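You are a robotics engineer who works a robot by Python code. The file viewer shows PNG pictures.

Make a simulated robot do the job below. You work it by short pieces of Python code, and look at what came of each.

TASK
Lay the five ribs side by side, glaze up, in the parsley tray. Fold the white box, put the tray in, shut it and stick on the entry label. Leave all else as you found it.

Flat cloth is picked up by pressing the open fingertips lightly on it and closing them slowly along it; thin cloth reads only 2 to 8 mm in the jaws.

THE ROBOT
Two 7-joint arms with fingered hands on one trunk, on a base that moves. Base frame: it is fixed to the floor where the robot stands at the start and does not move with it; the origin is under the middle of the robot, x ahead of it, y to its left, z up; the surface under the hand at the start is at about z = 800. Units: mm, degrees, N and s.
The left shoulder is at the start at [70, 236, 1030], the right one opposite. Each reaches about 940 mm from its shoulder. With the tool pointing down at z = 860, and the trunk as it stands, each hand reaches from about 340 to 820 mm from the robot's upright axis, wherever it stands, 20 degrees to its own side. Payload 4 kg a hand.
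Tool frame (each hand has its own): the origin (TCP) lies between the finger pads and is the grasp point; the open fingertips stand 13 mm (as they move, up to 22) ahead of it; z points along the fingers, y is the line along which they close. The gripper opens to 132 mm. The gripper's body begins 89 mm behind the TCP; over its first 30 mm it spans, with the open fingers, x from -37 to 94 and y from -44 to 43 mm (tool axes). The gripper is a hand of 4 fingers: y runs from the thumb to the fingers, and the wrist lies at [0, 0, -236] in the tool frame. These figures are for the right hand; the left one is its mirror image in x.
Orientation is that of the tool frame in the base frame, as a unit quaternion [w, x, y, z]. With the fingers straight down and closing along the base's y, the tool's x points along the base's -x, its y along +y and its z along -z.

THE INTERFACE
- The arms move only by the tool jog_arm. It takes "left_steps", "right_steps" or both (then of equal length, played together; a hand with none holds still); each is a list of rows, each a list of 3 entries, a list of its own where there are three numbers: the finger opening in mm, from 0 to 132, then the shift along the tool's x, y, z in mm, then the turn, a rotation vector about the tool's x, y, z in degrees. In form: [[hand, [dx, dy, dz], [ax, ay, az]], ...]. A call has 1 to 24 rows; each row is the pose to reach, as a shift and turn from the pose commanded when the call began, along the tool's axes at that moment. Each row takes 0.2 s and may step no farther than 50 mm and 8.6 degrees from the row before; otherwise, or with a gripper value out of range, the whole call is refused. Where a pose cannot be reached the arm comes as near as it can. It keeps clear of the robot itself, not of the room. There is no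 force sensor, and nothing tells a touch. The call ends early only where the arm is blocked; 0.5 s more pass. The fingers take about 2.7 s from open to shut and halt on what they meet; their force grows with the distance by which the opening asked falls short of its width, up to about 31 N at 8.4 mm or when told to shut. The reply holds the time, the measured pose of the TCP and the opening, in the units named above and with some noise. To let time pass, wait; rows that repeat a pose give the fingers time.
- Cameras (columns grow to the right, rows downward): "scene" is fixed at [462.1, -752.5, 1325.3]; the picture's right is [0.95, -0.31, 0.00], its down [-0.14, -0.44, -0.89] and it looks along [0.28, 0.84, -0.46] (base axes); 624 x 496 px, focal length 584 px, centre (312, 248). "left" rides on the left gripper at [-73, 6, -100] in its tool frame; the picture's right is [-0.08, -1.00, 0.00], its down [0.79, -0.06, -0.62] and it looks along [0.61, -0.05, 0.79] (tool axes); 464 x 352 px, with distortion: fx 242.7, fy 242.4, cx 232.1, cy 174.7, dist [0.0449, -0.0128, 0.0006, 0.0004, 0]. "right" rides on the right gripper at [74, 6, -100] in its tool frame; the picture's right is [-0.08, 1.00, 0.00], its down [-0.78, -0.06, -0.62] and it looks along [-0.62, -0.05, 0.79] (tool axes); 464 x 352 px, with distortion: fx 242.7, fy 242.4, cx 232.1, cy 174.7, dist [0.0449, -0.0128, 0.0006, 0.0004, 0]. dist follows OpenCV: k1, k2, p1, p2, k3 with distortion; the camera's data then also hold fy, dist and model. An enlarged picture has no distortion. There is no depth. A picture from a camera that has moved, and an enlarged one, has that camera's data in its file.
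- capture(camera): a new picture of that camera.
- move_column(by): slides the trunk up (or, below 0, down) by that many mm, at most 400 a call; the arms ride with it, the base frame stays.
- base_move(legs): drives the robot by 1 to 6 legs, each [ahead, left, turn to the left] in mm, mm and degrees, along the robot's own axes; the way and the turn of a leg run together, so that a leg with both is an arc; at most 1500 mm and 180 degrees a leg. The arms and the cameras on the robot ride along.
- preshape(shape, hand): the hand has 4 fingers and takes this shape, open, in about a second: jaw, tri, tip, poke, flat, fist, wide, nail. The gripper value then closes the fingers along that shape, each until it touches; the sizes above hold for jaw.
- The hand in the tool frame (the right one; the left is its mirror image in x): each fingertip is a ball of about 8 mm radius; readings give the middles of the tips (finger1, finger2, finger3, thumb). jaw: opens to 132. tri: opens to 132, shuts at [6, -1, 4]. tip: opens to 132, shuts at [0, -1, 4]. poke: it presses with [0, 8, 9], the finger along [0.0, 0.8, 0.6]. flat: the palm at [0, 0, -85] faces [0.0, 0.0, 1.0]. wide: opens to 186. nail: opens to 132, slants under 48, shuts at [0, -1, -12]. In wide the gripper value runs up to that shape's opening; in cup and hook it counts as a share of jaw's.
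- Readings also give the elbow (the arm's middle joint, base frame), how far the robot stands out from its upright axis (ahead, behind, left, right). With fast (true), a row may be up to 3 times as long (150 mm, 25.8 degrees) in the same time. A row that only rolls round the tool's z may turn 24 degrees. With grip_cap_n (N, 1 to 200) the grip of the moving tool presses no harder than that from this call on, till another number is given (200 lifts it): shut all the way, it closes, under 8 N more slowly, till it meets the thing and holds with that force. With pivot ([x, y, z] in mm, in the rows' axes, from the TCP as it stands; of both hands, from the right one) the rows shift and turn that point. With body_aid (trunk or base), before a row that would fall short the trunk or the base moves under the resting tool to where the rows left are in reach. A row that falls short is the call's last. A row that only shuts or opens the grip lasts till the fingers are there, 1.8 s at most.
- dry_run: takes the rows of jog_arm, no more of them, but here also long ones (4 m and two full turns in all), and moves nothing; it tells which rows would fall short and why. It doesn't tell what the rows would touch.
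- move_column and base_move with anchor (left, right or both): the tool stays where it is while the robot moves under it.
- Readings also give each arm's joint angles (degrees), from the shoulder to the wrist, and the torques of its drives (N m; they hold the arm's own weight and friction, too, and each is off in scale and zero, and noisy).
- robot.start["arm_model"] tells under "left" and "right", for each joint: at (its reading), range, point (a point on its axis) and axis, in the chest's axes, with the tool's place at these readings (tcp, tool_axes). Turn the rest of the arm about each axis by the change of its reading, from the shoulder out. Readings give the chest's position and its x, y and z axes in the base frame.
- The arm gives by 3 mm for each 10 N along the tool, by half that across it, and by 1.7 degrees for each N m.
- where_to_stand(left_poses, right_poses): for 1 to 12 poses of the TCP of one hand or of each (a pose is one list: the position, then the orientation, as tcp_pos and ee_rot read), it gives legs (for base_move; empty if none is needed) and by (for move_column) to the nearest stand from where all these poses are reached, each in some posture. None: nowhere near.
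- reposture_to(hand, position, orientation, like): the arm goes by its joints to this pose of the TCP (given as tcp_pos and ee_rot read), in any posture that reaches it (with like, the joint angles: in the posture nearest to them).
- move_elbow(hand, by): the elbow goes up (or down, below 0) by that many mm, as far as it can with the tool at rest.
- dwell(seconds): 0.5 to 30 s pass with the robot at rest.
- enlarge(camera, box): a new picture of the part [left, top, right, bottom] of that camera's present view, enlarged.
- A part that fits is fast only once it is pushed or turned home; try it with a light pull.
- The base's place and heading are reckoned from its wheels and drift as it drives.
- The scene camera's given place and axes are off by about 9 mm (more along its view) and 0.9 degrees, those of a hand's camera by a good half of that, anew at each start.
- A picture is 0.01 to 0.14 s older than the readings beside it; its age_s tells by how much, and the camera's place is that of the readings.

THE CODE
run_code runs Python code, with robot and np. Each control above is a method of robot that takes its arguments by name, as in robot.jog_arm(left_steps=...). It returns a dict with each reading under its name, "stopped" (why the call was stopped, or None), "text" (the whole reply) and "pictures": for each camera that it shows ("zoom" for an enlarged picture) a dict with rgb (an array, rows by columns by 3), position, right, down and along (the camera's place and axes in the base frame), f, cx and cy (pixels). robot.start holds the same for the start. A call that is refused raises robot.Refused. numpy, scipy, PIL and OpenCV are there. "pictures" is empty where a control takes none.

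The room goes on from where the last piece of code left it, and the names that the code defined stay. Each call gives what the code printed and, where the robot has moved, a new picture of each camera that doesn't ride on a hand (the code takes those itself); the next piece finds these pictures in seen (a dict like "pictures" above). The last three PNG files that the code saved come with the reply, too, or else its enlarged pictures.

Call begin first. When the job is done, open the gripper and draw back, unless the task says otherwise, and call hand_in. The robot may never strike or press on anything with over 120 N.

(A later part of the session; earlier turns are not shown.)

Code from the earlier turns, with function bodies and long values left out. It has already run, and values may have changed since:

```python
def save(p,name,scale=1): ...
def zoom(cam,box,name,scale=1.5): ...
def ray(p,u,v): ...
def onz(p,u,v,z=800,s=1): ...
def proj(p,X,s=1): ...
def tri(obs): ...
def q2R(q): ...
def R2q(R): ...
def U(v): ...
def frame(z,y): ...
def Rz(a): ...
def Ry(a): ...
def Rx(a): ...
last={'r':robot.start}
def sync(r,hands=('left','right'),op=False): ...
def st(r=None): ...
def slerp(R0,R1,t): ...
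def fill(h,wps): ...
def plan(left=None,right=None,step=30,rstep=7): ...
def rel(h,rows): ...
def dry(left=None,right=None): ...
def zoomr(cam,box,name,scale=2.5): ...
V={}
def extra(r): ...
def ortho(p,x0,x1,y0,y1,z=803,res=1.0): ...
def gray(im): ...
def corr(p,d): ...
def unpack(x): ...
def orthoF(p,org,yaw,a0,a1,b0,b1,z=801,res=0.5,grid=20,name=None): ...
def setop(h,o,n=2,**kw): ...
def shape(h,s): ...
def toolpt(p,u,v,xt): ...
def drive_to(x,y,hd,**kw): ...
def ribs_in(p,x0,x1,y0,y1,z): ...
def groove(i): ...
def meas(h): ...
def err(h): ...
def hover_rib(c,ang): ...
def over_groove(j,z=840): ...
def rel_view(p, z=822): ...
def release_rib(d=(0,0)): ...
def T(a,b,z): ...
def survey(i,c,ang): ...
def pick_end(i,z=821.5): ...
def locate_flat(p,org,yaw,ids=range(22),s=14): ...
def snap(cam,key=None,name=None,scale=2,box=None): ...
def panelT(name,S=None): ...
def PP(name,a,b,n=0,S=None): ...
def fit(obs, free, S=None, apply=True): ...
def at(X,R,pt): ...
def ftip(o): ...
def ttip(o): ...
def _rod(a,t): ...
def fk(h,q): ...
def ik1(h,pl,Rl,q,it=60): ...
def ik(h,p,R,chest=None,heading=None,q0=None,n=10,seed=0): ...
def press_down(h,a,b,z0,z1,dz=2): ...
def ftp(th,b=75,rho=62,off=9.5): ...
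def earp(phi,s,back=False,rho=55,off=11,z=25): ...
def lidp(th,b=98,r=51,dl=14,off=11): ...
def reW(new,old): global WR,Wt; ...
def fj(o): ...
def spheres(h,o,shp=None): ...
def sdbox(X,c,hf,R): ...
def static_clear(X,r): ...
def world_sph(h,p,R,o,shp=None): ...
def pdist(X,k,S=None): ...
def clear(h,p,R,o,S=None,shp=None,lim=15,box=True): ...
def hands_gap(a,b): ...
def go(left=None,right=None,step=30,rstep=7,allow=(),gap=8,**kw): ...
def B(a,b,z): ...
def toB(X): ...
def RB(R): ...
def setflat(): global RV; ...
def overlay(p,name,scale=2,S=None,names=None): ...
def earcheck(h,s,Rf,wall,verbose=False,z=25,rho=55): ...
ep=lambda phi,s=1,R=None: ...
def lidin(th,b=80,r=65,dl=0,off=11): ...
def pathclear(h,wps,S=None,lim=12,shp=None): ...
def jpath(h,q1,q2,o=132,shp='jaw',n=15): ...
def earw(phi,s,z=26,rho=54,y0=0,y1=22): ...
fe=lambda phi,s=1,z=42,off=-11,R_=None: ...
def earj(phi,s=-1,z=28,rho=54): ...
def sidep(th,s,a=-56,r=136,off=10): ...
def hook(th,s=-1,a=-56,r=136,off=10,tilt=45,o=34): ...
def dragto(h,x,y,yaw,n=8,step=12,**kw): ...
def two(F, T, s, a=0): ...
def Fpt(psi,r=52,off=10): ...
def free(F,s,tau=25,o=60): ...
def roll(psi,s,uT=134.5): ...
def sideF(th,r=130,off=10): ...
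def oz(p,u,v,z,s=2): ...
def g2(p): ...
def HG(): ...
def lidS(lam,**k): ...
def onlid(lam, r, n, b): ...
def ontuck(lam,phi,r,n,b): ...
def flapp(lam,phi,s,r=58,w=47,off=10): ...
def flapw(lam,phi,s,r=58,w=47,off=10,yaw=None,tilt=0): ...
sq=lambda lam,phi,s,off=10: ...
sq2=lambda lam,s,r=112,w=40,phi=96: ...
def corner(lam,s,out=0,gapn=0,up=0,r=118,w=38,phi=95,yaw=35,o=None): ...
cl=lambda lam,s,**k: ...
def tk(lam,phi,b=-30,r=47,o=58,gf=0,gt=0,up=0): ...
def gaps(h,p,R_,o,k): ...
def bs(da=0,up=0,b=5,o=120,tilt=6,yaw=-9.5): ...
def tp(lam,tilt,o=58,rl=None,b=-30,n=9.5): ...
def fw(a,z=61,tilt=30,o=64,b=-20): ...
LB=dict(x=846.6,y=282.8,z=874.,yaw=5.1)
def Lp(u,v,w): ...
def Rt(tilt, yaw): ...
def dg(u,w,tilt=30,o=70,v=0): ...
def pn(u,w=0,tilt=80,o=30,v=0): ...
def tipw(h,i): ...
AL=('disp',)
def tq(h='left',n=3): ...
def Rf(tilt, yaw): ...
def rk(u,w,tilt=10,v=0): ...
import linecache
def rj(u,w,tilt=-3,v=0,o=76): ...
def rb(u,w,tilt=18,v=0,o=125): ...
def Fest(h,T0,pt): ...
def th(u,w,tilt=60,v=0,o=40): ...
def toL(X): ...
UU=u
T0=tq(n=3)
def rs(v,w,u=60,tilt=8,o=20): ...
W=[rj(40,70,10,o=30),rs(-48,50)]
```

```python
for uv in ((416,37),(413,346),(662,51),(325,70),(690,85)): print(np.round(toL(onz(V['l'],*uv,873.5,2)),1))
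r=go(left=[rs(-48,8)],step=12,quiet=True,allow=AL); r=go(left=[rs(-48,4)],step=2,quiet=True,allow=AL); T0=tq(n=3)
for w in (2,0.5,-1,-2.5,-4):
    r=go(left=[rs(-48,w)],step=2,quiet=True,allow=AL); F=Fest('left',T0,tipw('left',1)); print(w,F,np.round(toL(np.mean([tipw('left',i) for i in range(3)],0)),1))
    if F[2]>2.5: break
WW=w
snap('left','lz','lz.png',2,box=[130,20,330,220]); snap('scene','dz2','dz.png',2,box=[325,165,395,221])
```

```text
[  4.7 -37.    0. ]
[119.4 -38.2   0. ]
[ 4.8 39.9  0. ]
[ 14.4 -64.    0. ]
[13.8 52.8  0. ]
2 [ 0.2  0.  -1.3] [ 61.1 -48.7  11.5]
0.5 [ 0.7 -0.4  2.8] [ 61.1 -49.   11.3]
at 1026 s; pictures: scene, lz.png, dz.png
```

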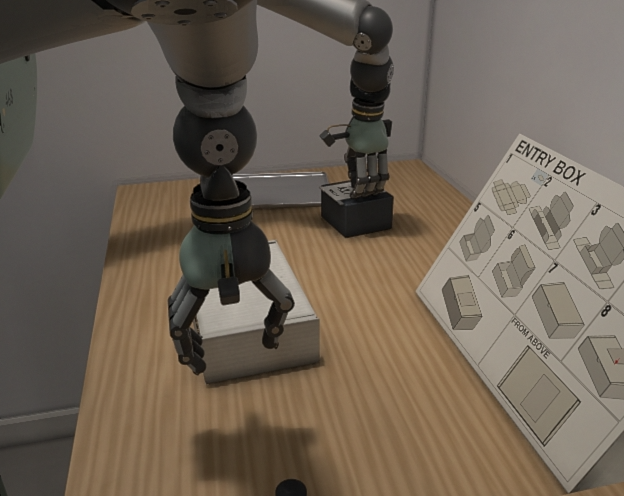

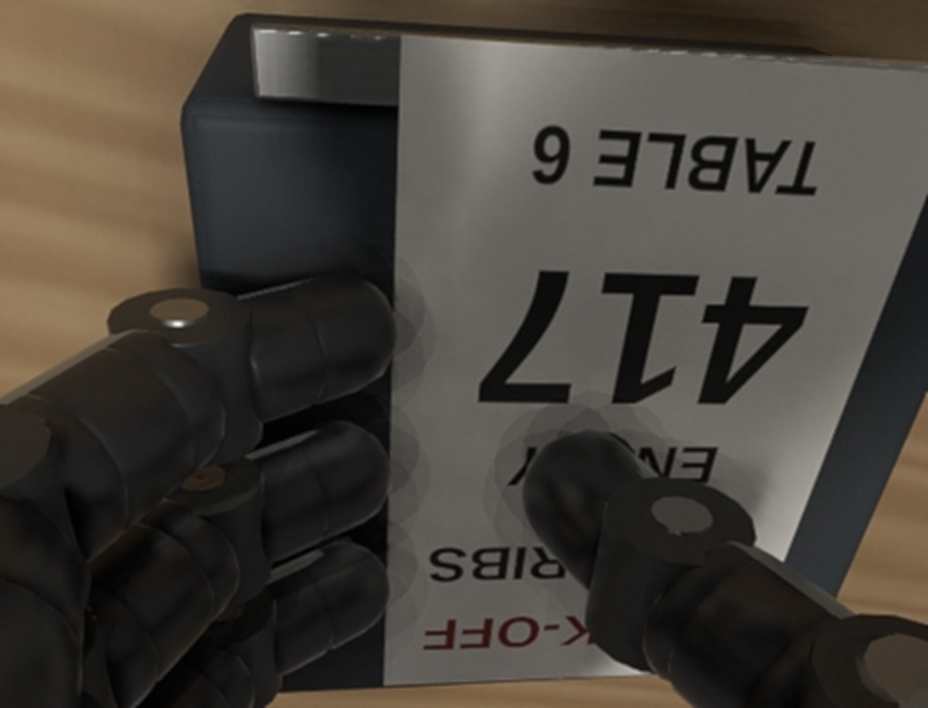

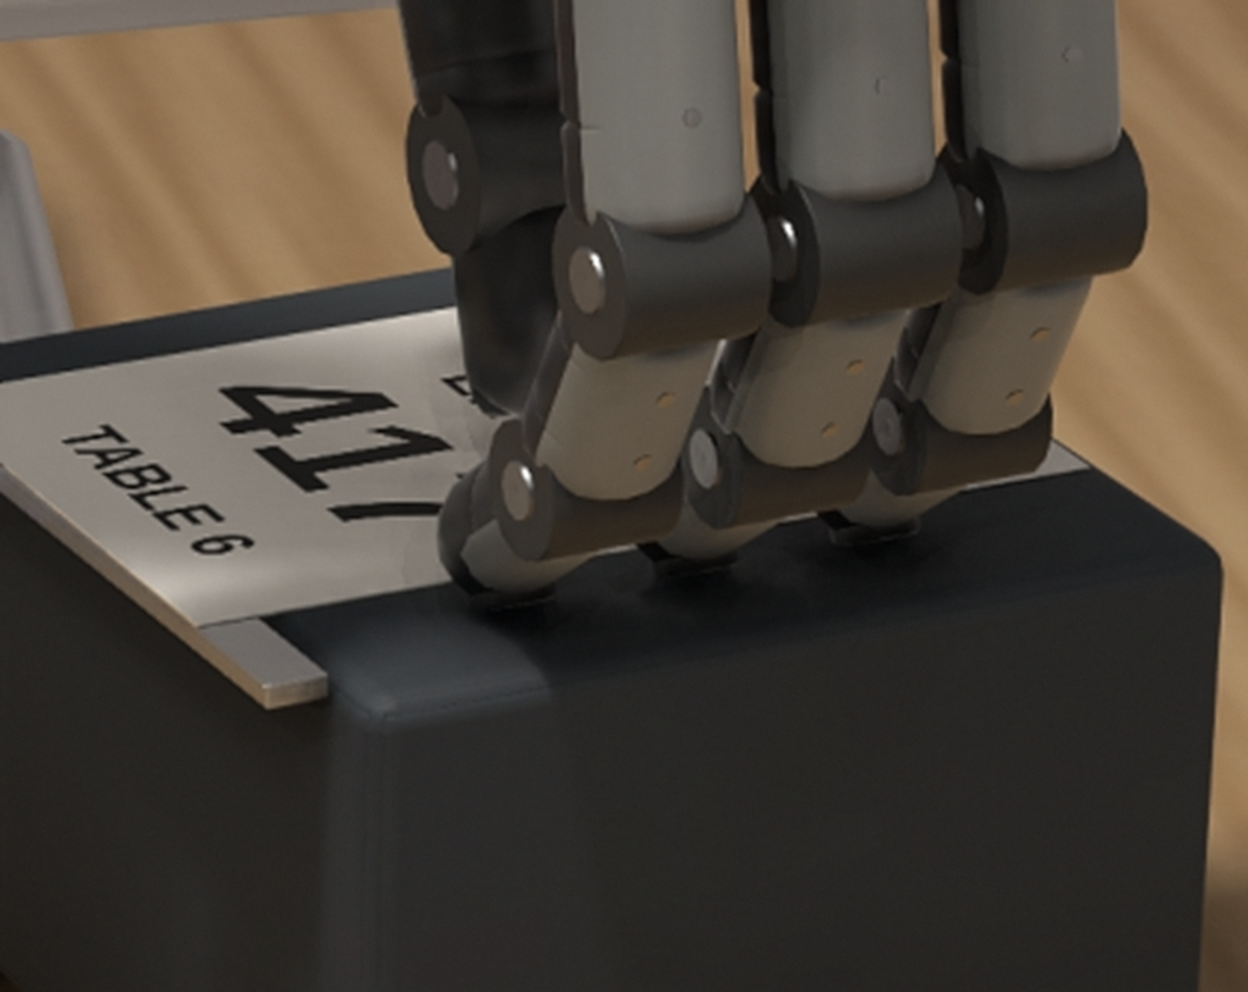

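```python
for v in (-44,-38,-33,-28):
    r=go(left=[rs(v,-0.5)],step=1.5,quiet=True,allow=AL); F=Fest('left',T0,tipw('left',1)); print(v,F,np.round(toL(np.mean([tipw('left',i) for i in range(3)],0)),1))
snap('left','l','l.png',2); snap('scene','dz2','dz.png',2,box=[305,160,405,240])
```

```text
-44 [ 1.3 -2.7  4.7] [ 62.6 -47.8  10.8]
-38 [ 0.6 -2.8  2.3] [ 62.3 -41.1  10.9]
-33 [ 1.4 -5.8  6.1] [ 63.1 -38.8  10.9]
-28 [  1.4 -10.    5.1] [ 62.4 -37.4   9.9]
at 1031 s; pictures: scene, l.png, dz.png
```

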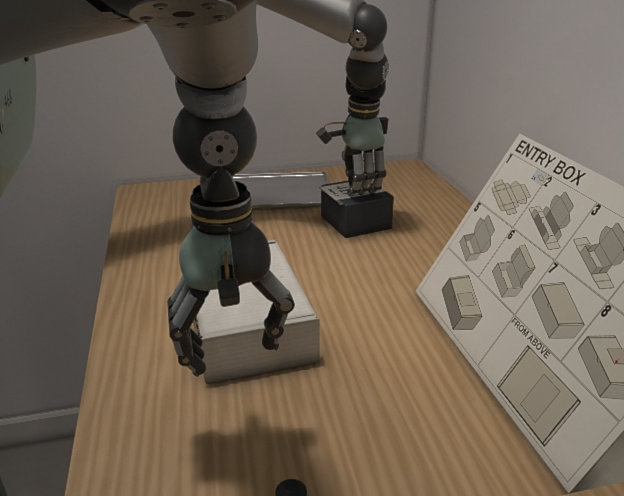

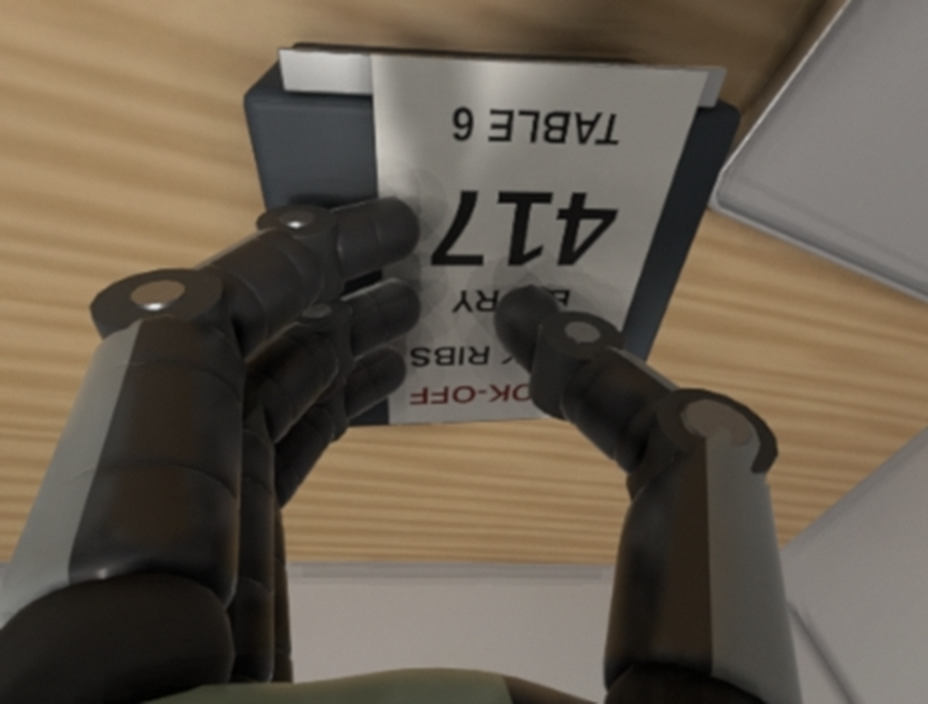

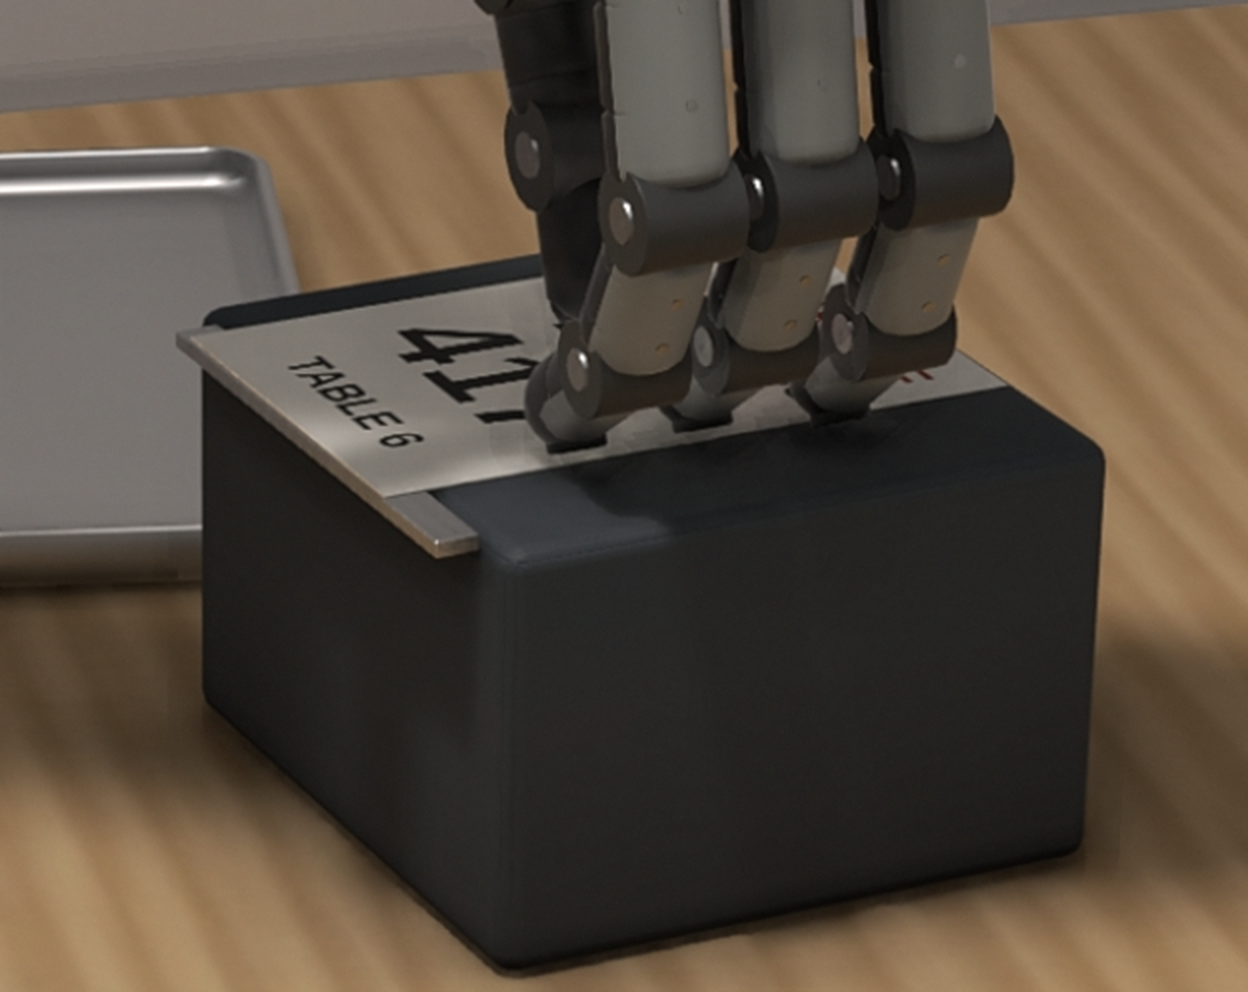

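```python
r=go(left=[rs(-38,-0.5),rs(-44,1),rs(-46,12),rs(-46,45)],step=4,quiet=True,allow=AL)
shape('left','nail'); setop('left',30,8); print(last['r']['left_fingertips'],last['r']['left_opening'])
snap('left','l','l.png',2); snap('scene','dz2','dz.png',2,box=[305,130,425,226])
```

```text
[[-23.0, 101.6, -11.9], [0.3, 23.1, -10.7], [23.0, 103.0, -12.4], [0.2, -26.0, -12.9]] 33.0
at 1039 s; pictures: scene, l.png, dz.png
```

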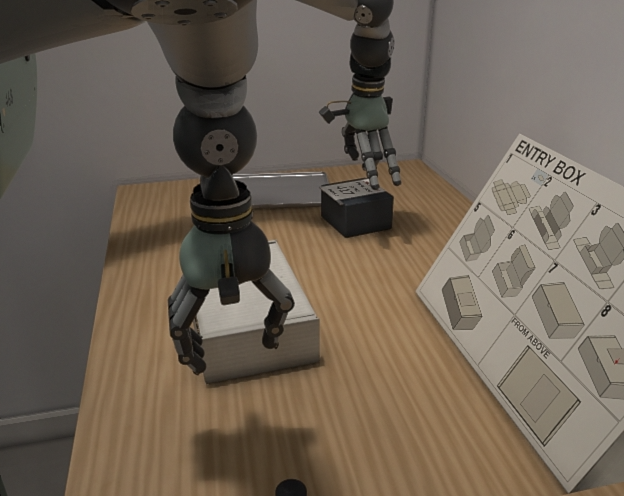

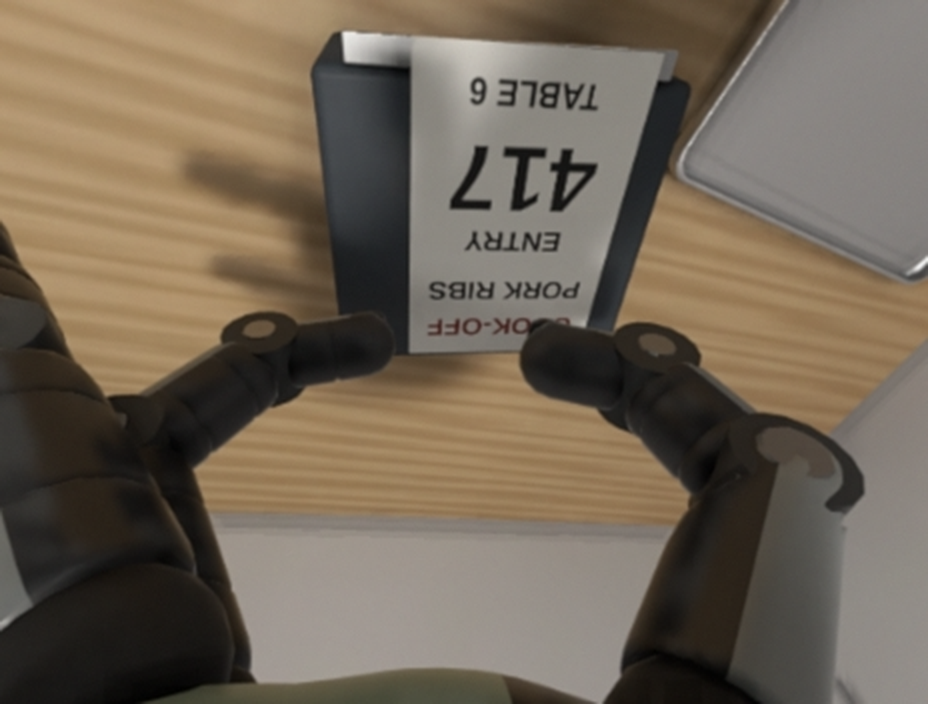

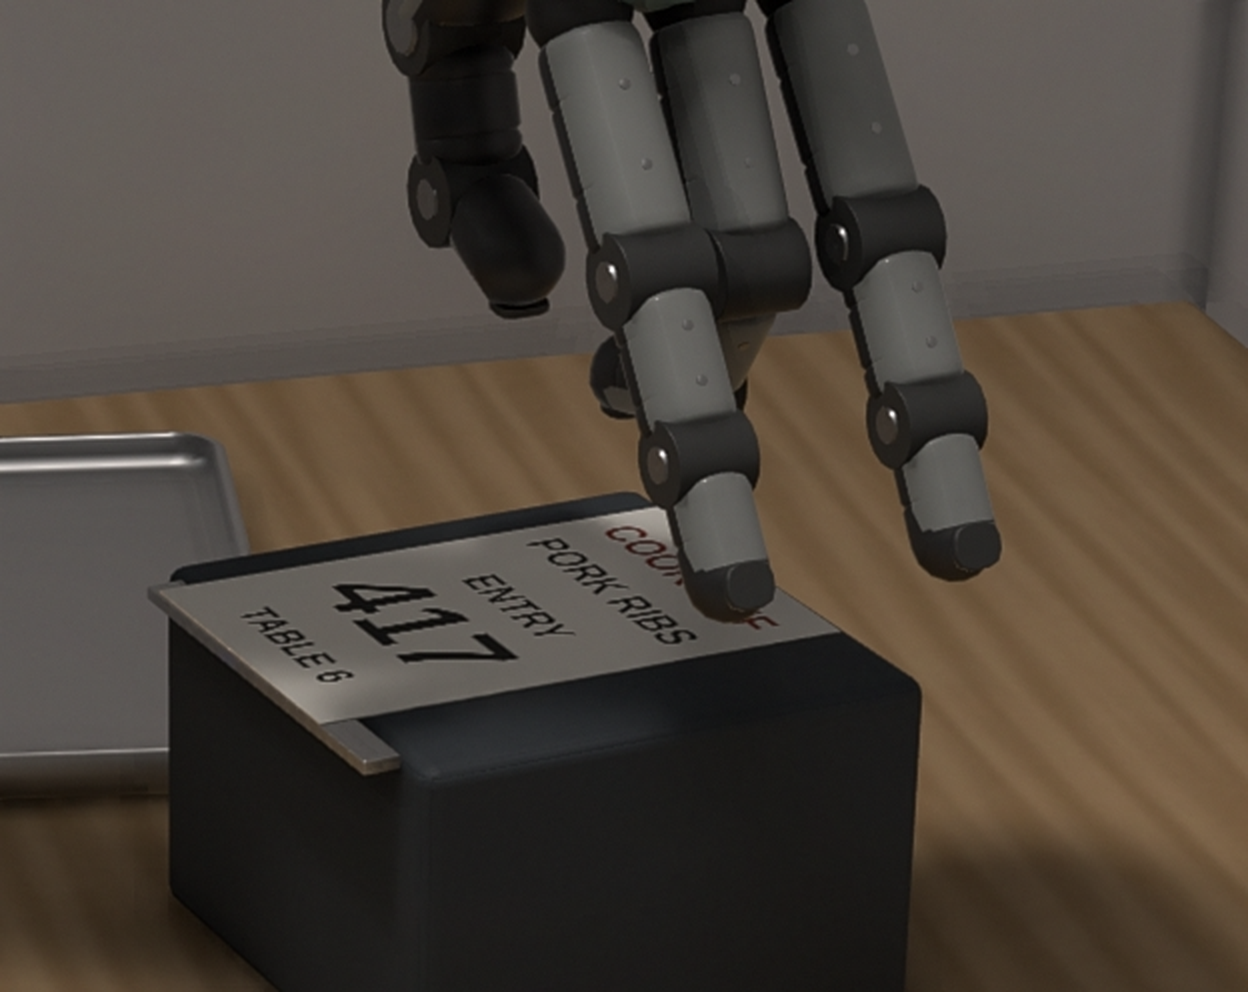

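```python
NT=np.array([0,23.3,-10.8])
def ns(v,w,u=60,tilt=3,o=30):
    t=np.radians(tilt); R_=Rz(LB['yaw'])*frame(np.array([0,np.sin(t),-np.cos(t)]),np.array([0,-np.cos(t),-np.sin(t)]))
    return (at(Lp(u,v,10.5+w),R_,NT),R_,o)
r=go(left=[ns(-49,30),ns(-49,8)],step=10,quiet=True,allow=AL); r=go(left=[ns(-49,4)],step=2,quiet=True,allow=AL); T0=tq(n=3)
for w in (2,0.5,-1,-2.5,-4,-5.5):
    r=go(left=[ns(-49,w)],step=2,quiet=True,allow=AL); F=Fest('left',T0,tipw('left',1)); print(w,F,np.round(toL(tipw('left',1)),1),np.round(toL(tipw('left',3)),1))
    if F[2]>2.5: break
WW=w
for v in (-45,-40,-35,-30):
    r=go(left=[ns(v,WW)],step=1.5,quiet=True,allow=AL); F=Fest('left',T0,tipw('left',1)); print(v,F,np.round(toL(tipw('left',1)),1))
    if F[1]<-7: break
snap('left','l','l.png',2); snap('scene','dz2','dz.png',2,box=[305,160,405,240])
```

```text
2 [-0.1 -0.3 -1.1] [ 61.5 -49.1   9.1] [61.3 -0.2 13.8]
0.5 [0.1 0.2 0.2] [ 62.3 -47.9   9.7] [62.1  1.  14.4]
-1 [-0.6 -0.4  1.9] [ 61.6 -48.1   9.7] [62.6 -0.3 13.9]
-2.5 [ 0.1 -0.7  4.3] [ 61.6 -48.    9.7] [62.5 -0.2 13.8]
-45 [ 0.6 -2.2  3.8] [ 61.2 -46.2   9. ]
-40 [ 0.  -4.3  5.4] [ 62.6 -43.4   9.6]
-35 [ 2.5 -7.8  6.4] [ 62.6 -43.6   8.6]
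at 1047 s; pictures: scene, l.png, dz.png
```

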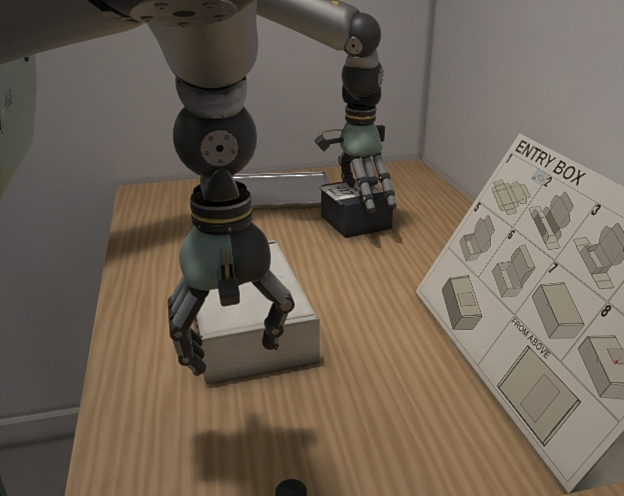

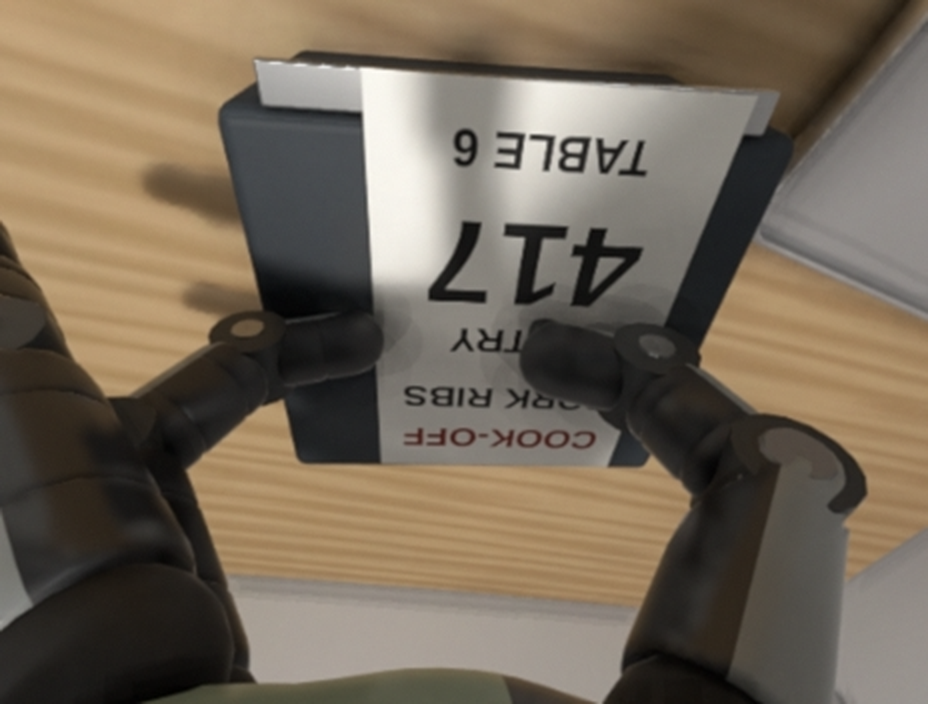

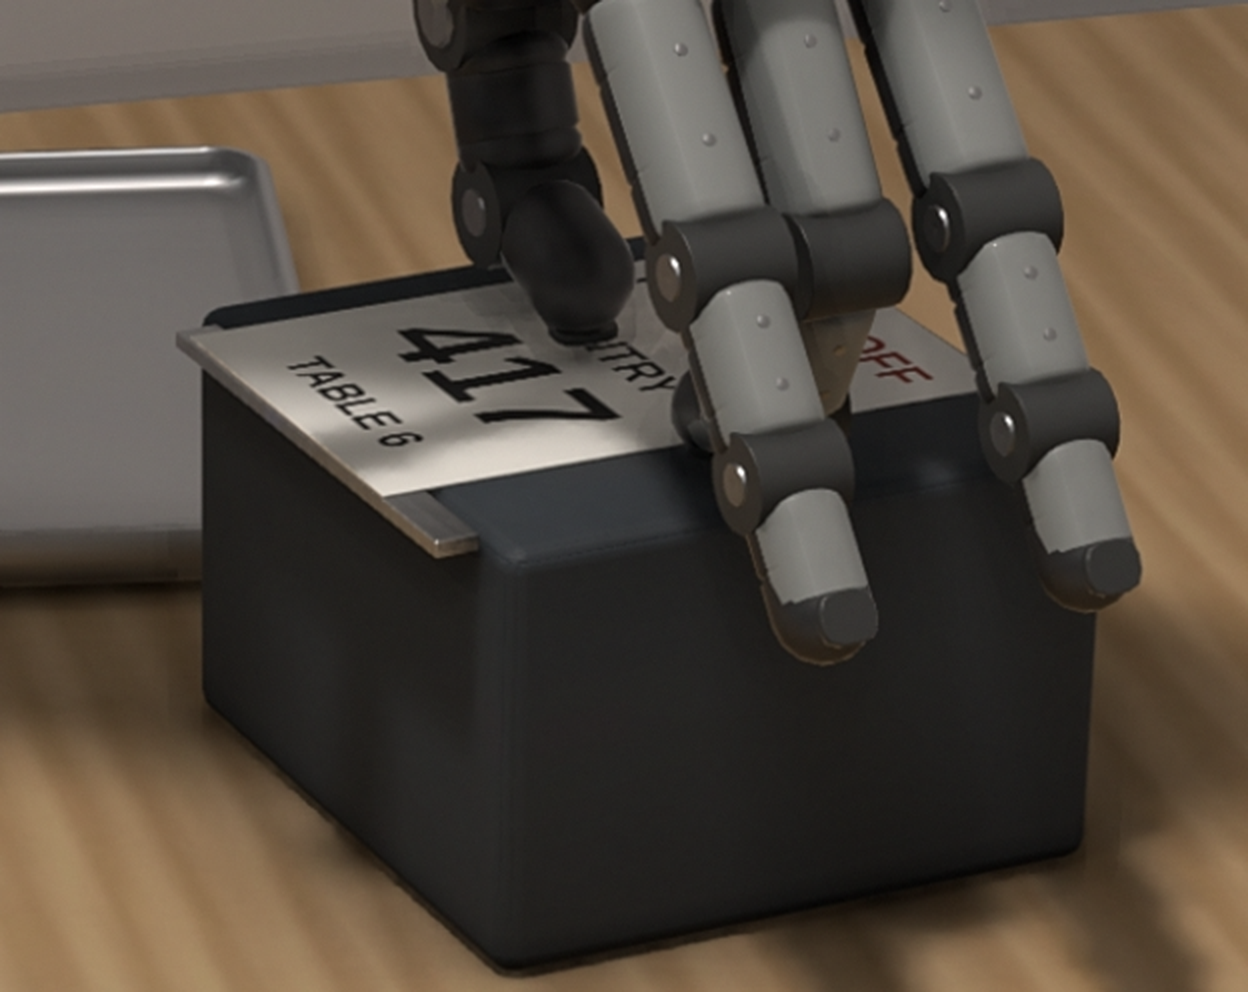

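```python
r=go(left=[ns(-44,WW),ns(-48,WW+1)],step=2,quiet=True,allow=AL); print(Fest('left',T0,tipw('left',1)))
r=go(left=[ns(-49,12)],step=4,quiet=True,allow=AL)
ps=snap('scene','sn'); p0=dict(ps); p0['rgb']=robot.start['pictures']['scene']['rgb']
def lab(p):
    g=p['rgb'].astype(float).mean(2); return g
# corners read earlier, in full-picture pixels
C0=[(92/6+295,151/6+165),(187/6+295,232/6+165),(494/6+295,173/6+165),(388/6+295,98/6+165)]
A0=np.array([onz(ps,u-.5,v-.5,875) for u,v in C0]); A1=np.array([onz(V['dz'],u,v,875,2) for u,v in ((178,283),(374,445),(997,330),(779,180))])
A2=np.array([onz(V['dz2'],u,v,875,2) for u,v in ((188,332),(382,497))]); BR=np.array([onz(V['dz2'],u,v,874.5,2) for u,v in ((176,334),(438,543))])
for A in (A0,A1,A2,BR): print(np.round([toL(x)[:2] for x in A],1).tolist())
for k in ('L1','L2','L3','L4','L5','L6','L7','T1','H','H1'):
    uv=proj(V[k],[[880,290,874]])[0]; print(k,np.round(V[k]['position']),np.round(uv))
```

```text
[0.1 2.  2.5]
[[-20.8, 27.5], [-21.1, -50.4], [94.4, -48.2], [95.1, 29.3]]
[[0.7, 29.1], [0.1, -47.5], [114.3, -47.0], [115.1, 29.0]]
[[4.7, 33.8], [3.1, -44.3]]
[[3.0, 35.0], [3.4, -63.8]]
L1 [ 713.  419. 1261.] [311.  74.]
L2 [ 796.  400. 1255.] [290. 196.]
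L3 [ 680.  206. 1260.] [137.  99.]
L4 [ 596.  -16. 1261.] [-56. 119.]
L5 [ 630.  155. 1210.] [ 202. -109.]
L6 [ 663.  -40. 1173.] [-47. 195.]
L7 [ 705.   91. 1218.] [  -7. -148.]
T1 [ 987.  521. 1226.] [186. 157.]
H [604. 568. 979.] [ 59. 346.]
H1 [695. 617. 989.] [478. 315.]
at 1051 s; pictures: scene
```

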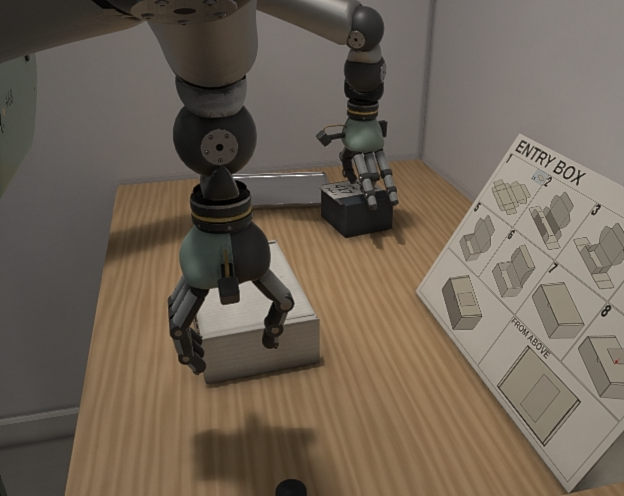

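```python
p=snap('left','lz','lz.png',2,box=[90,120,220,220])
P_,R_=meas('left')[:2]
def tpt(p,u,v,xt,s=2):
    o,d=ray(p,(u+.5)/s-.5,(v+.5)/s-.5); o=R_.inv().apply(o-P_); d=R_.inv().apply(d); X=o+d*(xt-o[0])/d[0]; return np.round(X[1:],1)
P_,R_=meas('left')[:2]
p=snap('left','l','l.png',2)
print(tpt(p,258,328,-10),tpt(p,362,345,0),tpt(p,655,345,-11),tpt(p,558,360,0), last['r']['left_fingertips'])
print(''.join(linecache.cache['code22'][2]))
```

```text
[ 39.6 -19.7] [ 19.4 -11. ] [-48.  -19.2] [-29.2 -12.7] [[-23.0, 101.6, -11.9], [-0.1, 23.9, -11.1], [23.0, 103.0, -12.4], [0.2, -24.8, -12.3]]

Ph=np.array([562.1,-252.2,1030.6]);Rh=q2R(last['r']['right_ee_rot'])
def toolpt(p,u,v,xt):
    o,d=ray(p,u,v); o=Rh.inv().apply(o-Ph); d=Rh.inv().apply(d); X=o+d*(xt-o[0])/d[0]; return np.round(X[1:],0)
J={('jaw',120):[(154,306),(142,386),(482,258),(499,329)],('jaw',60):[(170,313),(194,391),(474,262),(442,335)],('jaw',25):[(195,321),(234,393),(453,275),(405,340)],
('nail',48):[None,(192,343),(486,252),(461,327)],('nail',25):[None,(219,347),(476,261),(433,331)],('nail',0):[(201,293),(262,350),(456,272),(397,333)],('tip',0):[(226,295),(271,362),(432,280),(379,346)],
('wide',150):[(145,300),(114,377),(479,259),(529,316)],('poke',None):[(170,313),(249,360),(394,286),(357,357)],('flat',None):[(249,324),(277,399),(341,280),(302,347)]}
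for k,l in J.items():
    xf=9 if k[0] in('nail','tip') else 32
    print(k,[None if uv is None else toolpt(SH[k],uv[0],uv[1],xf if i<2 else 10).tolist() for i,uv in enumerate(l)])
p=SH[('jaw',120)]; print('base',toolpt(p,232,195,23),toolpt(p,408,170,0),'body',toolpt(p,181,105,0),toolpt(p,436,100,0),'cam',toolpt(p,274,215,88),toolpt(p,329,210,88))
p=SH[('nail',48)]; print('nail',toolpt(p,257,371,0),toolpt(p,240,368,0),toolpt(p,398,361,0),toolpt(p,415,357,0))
at 1051 s; pictures: lz.png, l.png
```

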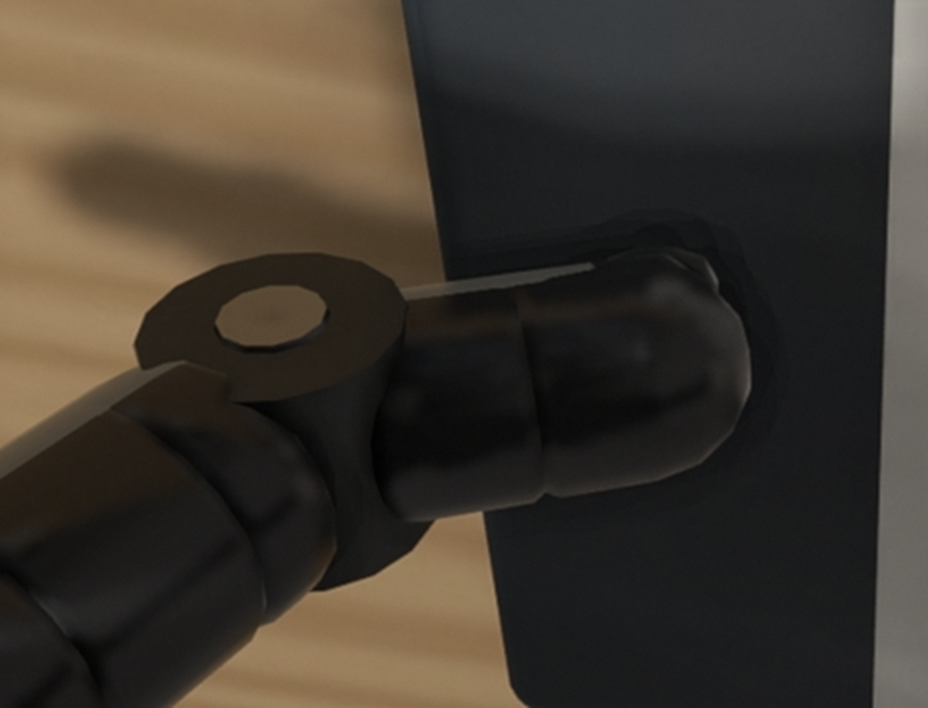

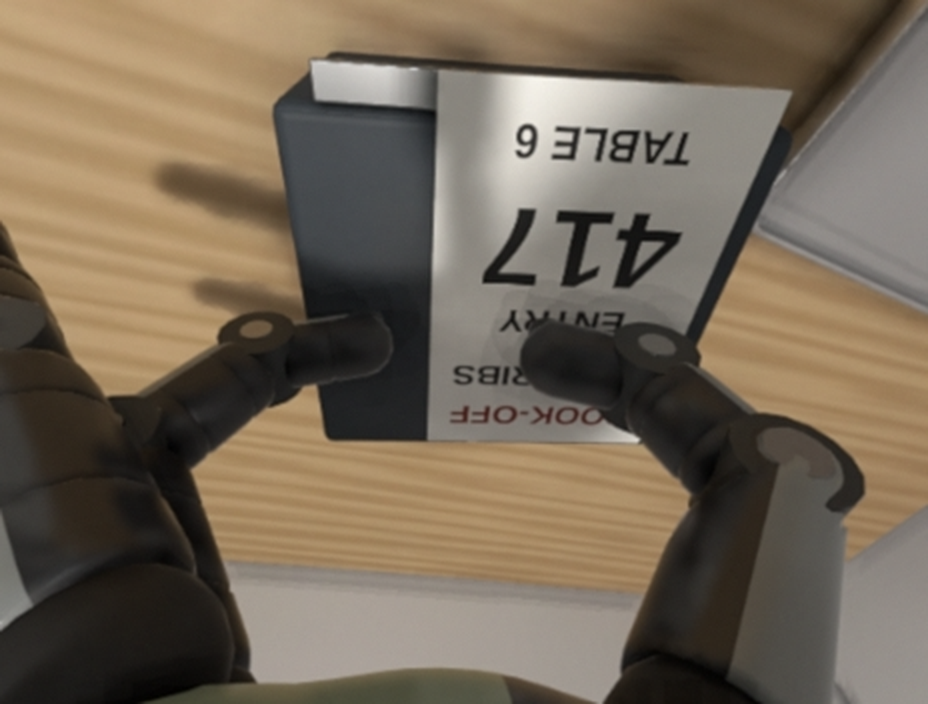

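```python
for uv in ((438,70),(428,440),(793,91),(640,443)): print(np.round(toL(onz(V['l'],*uv,873.5,2)),1))
r=go(left=[ns(-42,8,tilt=8)],step=10,quiet=True,allow=AL); r=go(left=[ns(-42,4,tilt=8)],step=2,quiet=True,allow=AL); T0=tq(n=3)
for w in (2,0.5,-0.5,-1.5,-2.5):
    r=go(left=[ns(-42,w,tilt=8)],step=2,quiet=True,allow=AL); F=Fest('left',T0,tipw('left',1)); print(w,F,np.round(toL(tipw('left',1)),1),np.round(toL(tipw('left',3)),1))
    if F[2]>1.5: break
WW=w
for v in (-37,-32,-27,-22):
    r=go(left=[ns(v,WW,tilt=8)],step=1.5,quiet=True,allow=AL); F=Fest('left',T0,tipw('left',1)); print(v,F,np.round(toL(tipw('left',1)),1))
    if F[1]<-7: break
snap('left','l','l.png',2); snap('scene','dz2','dz.png',2,box=[305,160,405,240])
```

```text
[  4.6 -28.    0. ]
[120.2 -27.6   0. ]
[ 4.5 49.7  0. ]
[120.6  50.4   0. ]
2 [-0.3 -0.  -0.3] [ 62.  -41.7   9.6] [62.6  4.7 17.6]
0.5 [ 0.2 -1.6  2.6] [ 61.9 -41.3   9.2] [62.4  5.2 17. ]
-37 [-0.5 -1.6  2.3] [ 62.5 -38.2   9.5]
-32 [-1.1 -5.2  2.7] [ 61.7 -35.5   8.6]
-27 [  0.7 -10.6   2.8] [ 61.  -36.   10.8]
at 1058 s; pictures: scene, l.png, dz.png
```

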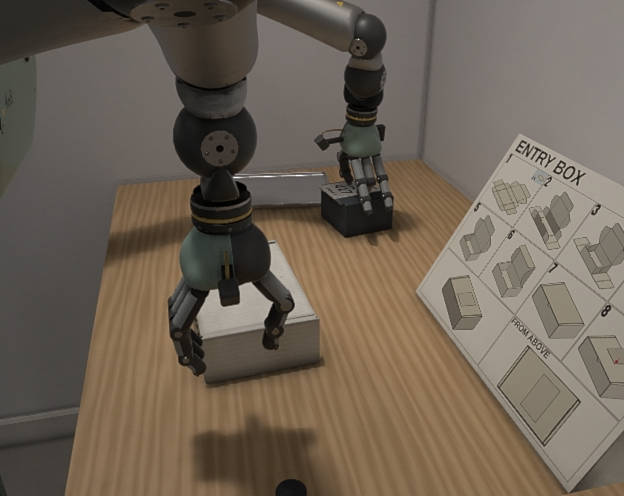

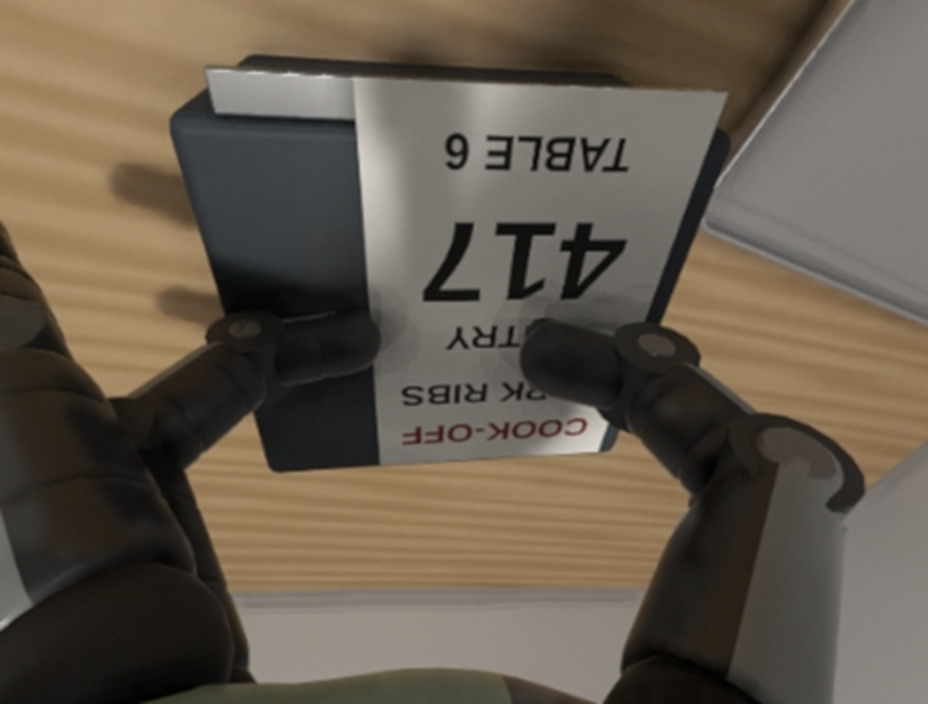

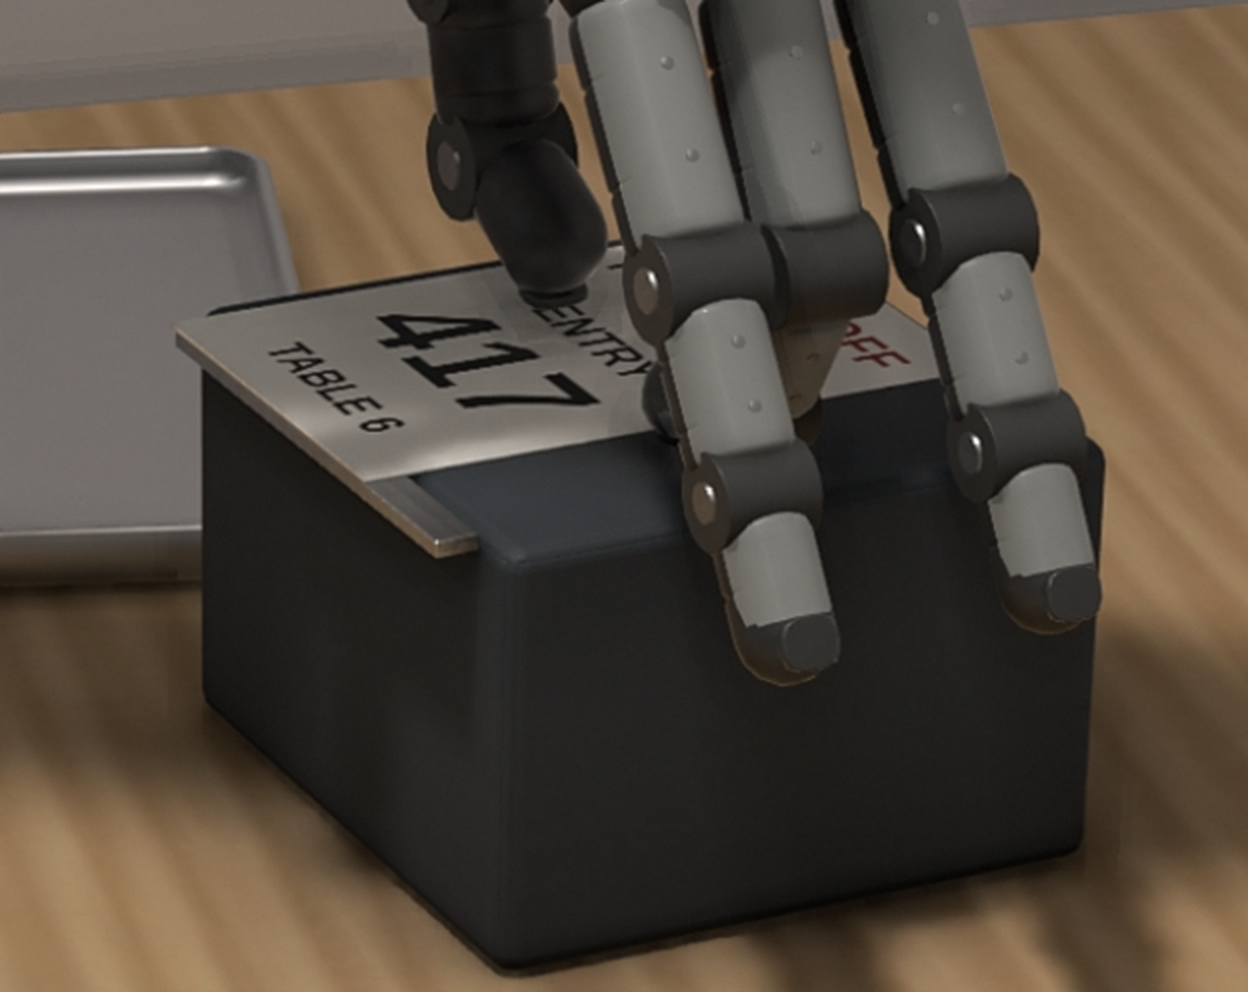

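```python
print('now',Fest('left',T0,tipw('left',1)))
r=robot.dwell(seconds=1.0); last['r']=r; F=Fest('left',T0,tipw('left',1)); print('after dwell',F,np.round(toL(tipw('left',1)),1))
if F[1]<-6:
    for w in (WW+1,WW+2,WW+3):
        r=go(left=[ns(-27,w,tilt=8)],step=1.5,quiet=True,allow=AL); F=Fest('left',T0,tipw('left',1)); print(w,F,np.round(toL(tipw('left',1)),1))
        if F[1]>-5: break
snap('left','l','l.png',2); snap('scene','dz2','dz.png',2,box=[305,160,405,240])
```

```text
now [  0.7 -10.6   2.8]
after dwell [  0.8 -12.7   2.1] [ 61.3 -36.    9.2]
1.5 [-0.1 -0.3 -0.5] [ 60.5 -25.7  10.1]
at 1060 s; pictures: scene, l.png, dz.png
```

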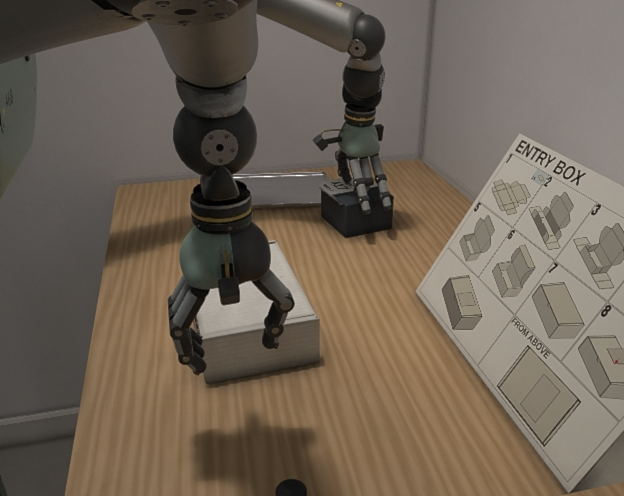

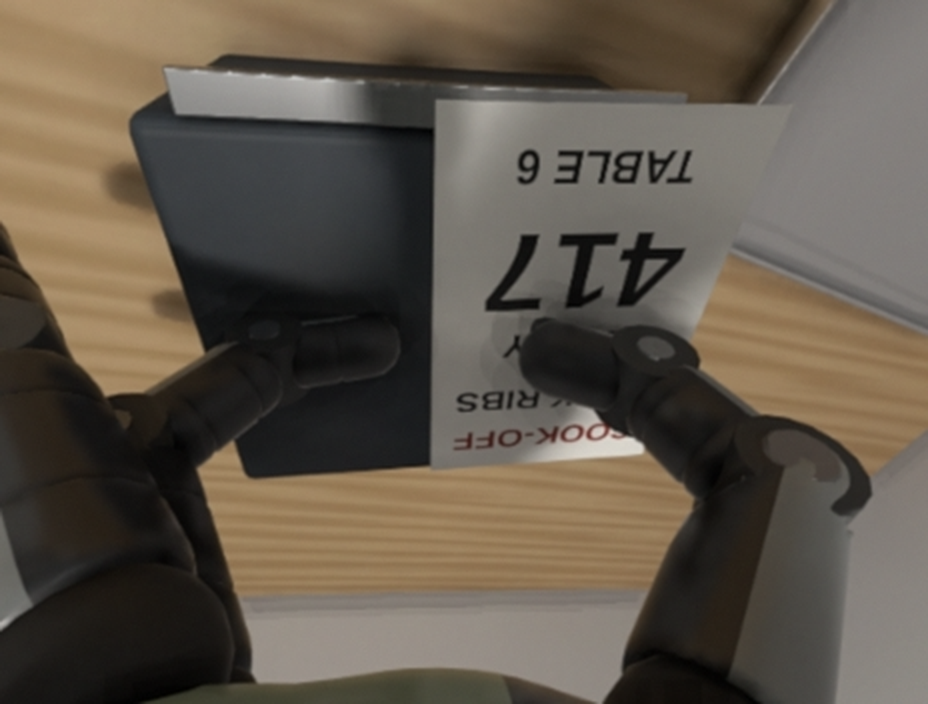

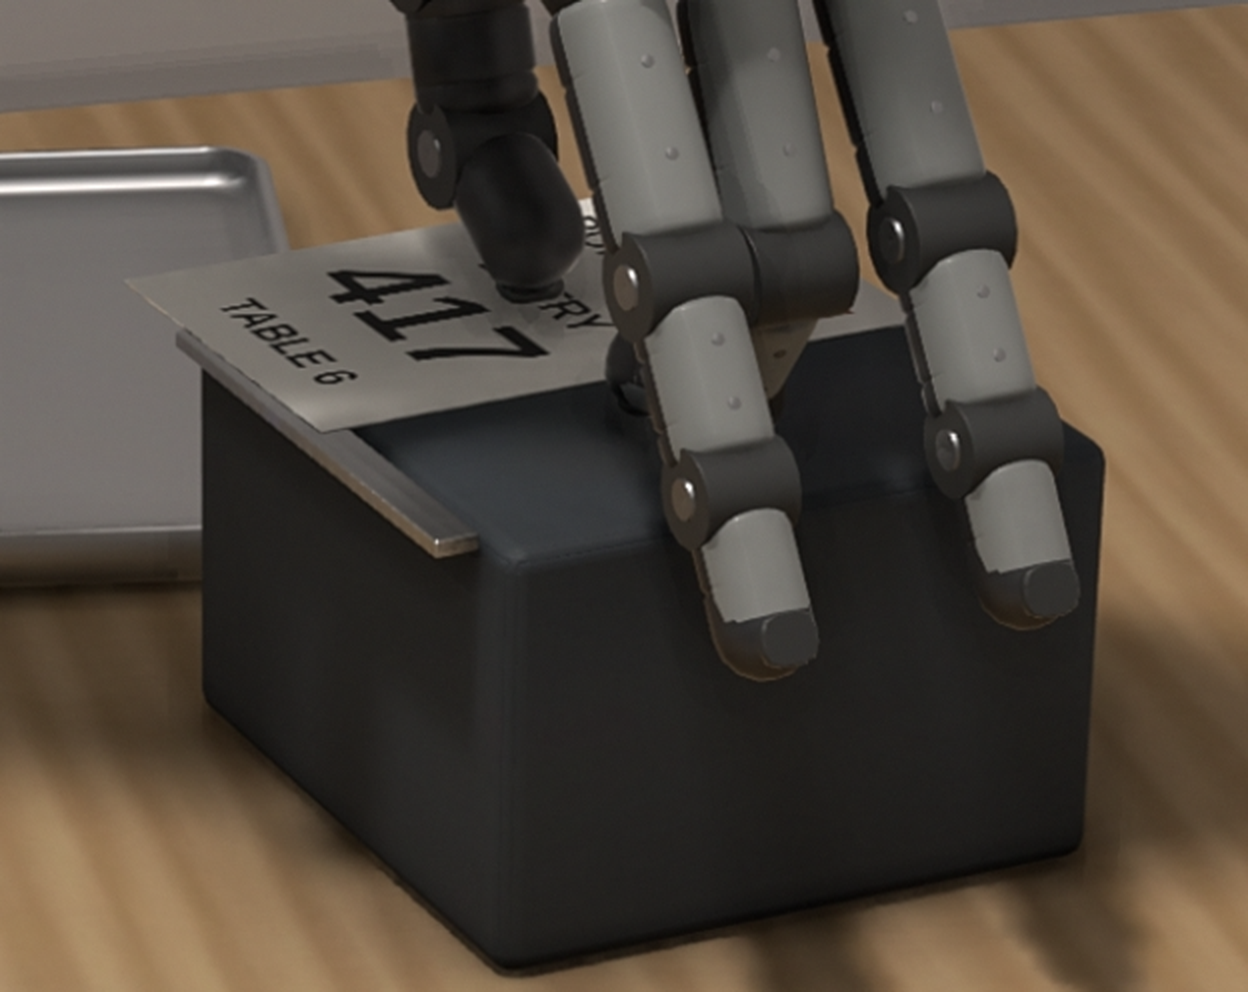

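```python
r=go(left=[ns(-32,6,tilt=8),ns(-32,30,tilt=8),ns(0,70,u=30,tilt=5)],step=10,quiet=True,allow=AL); st()
snap('left','l','l.png',2); snap('scene','dz2','dz.png',2,box=[305,160,405,240])
```

```text
left [872.8 317.5 944.5] err [ 0.6  1.2 -0.8] rerr [ 0.3  0.1 -0. ] open 28.8 q [109, 36, -126, 76, -73, 17, 48] elb [622, 410, 1337]
right [ 552.6 -218.5  931.7] err [ 0.   0.5 -0.6] rerr [0. 0. 0.] open 63.8 q [113, 47, -121, 142, -70, -1, 0] elb [497, -477, 1347]
t 1063.0 base [230.5, 22.1, -5.2] chest [235.6, 18.3, 1258.6]
at 1063 s; pictures: scene, l.png, dz.png
```

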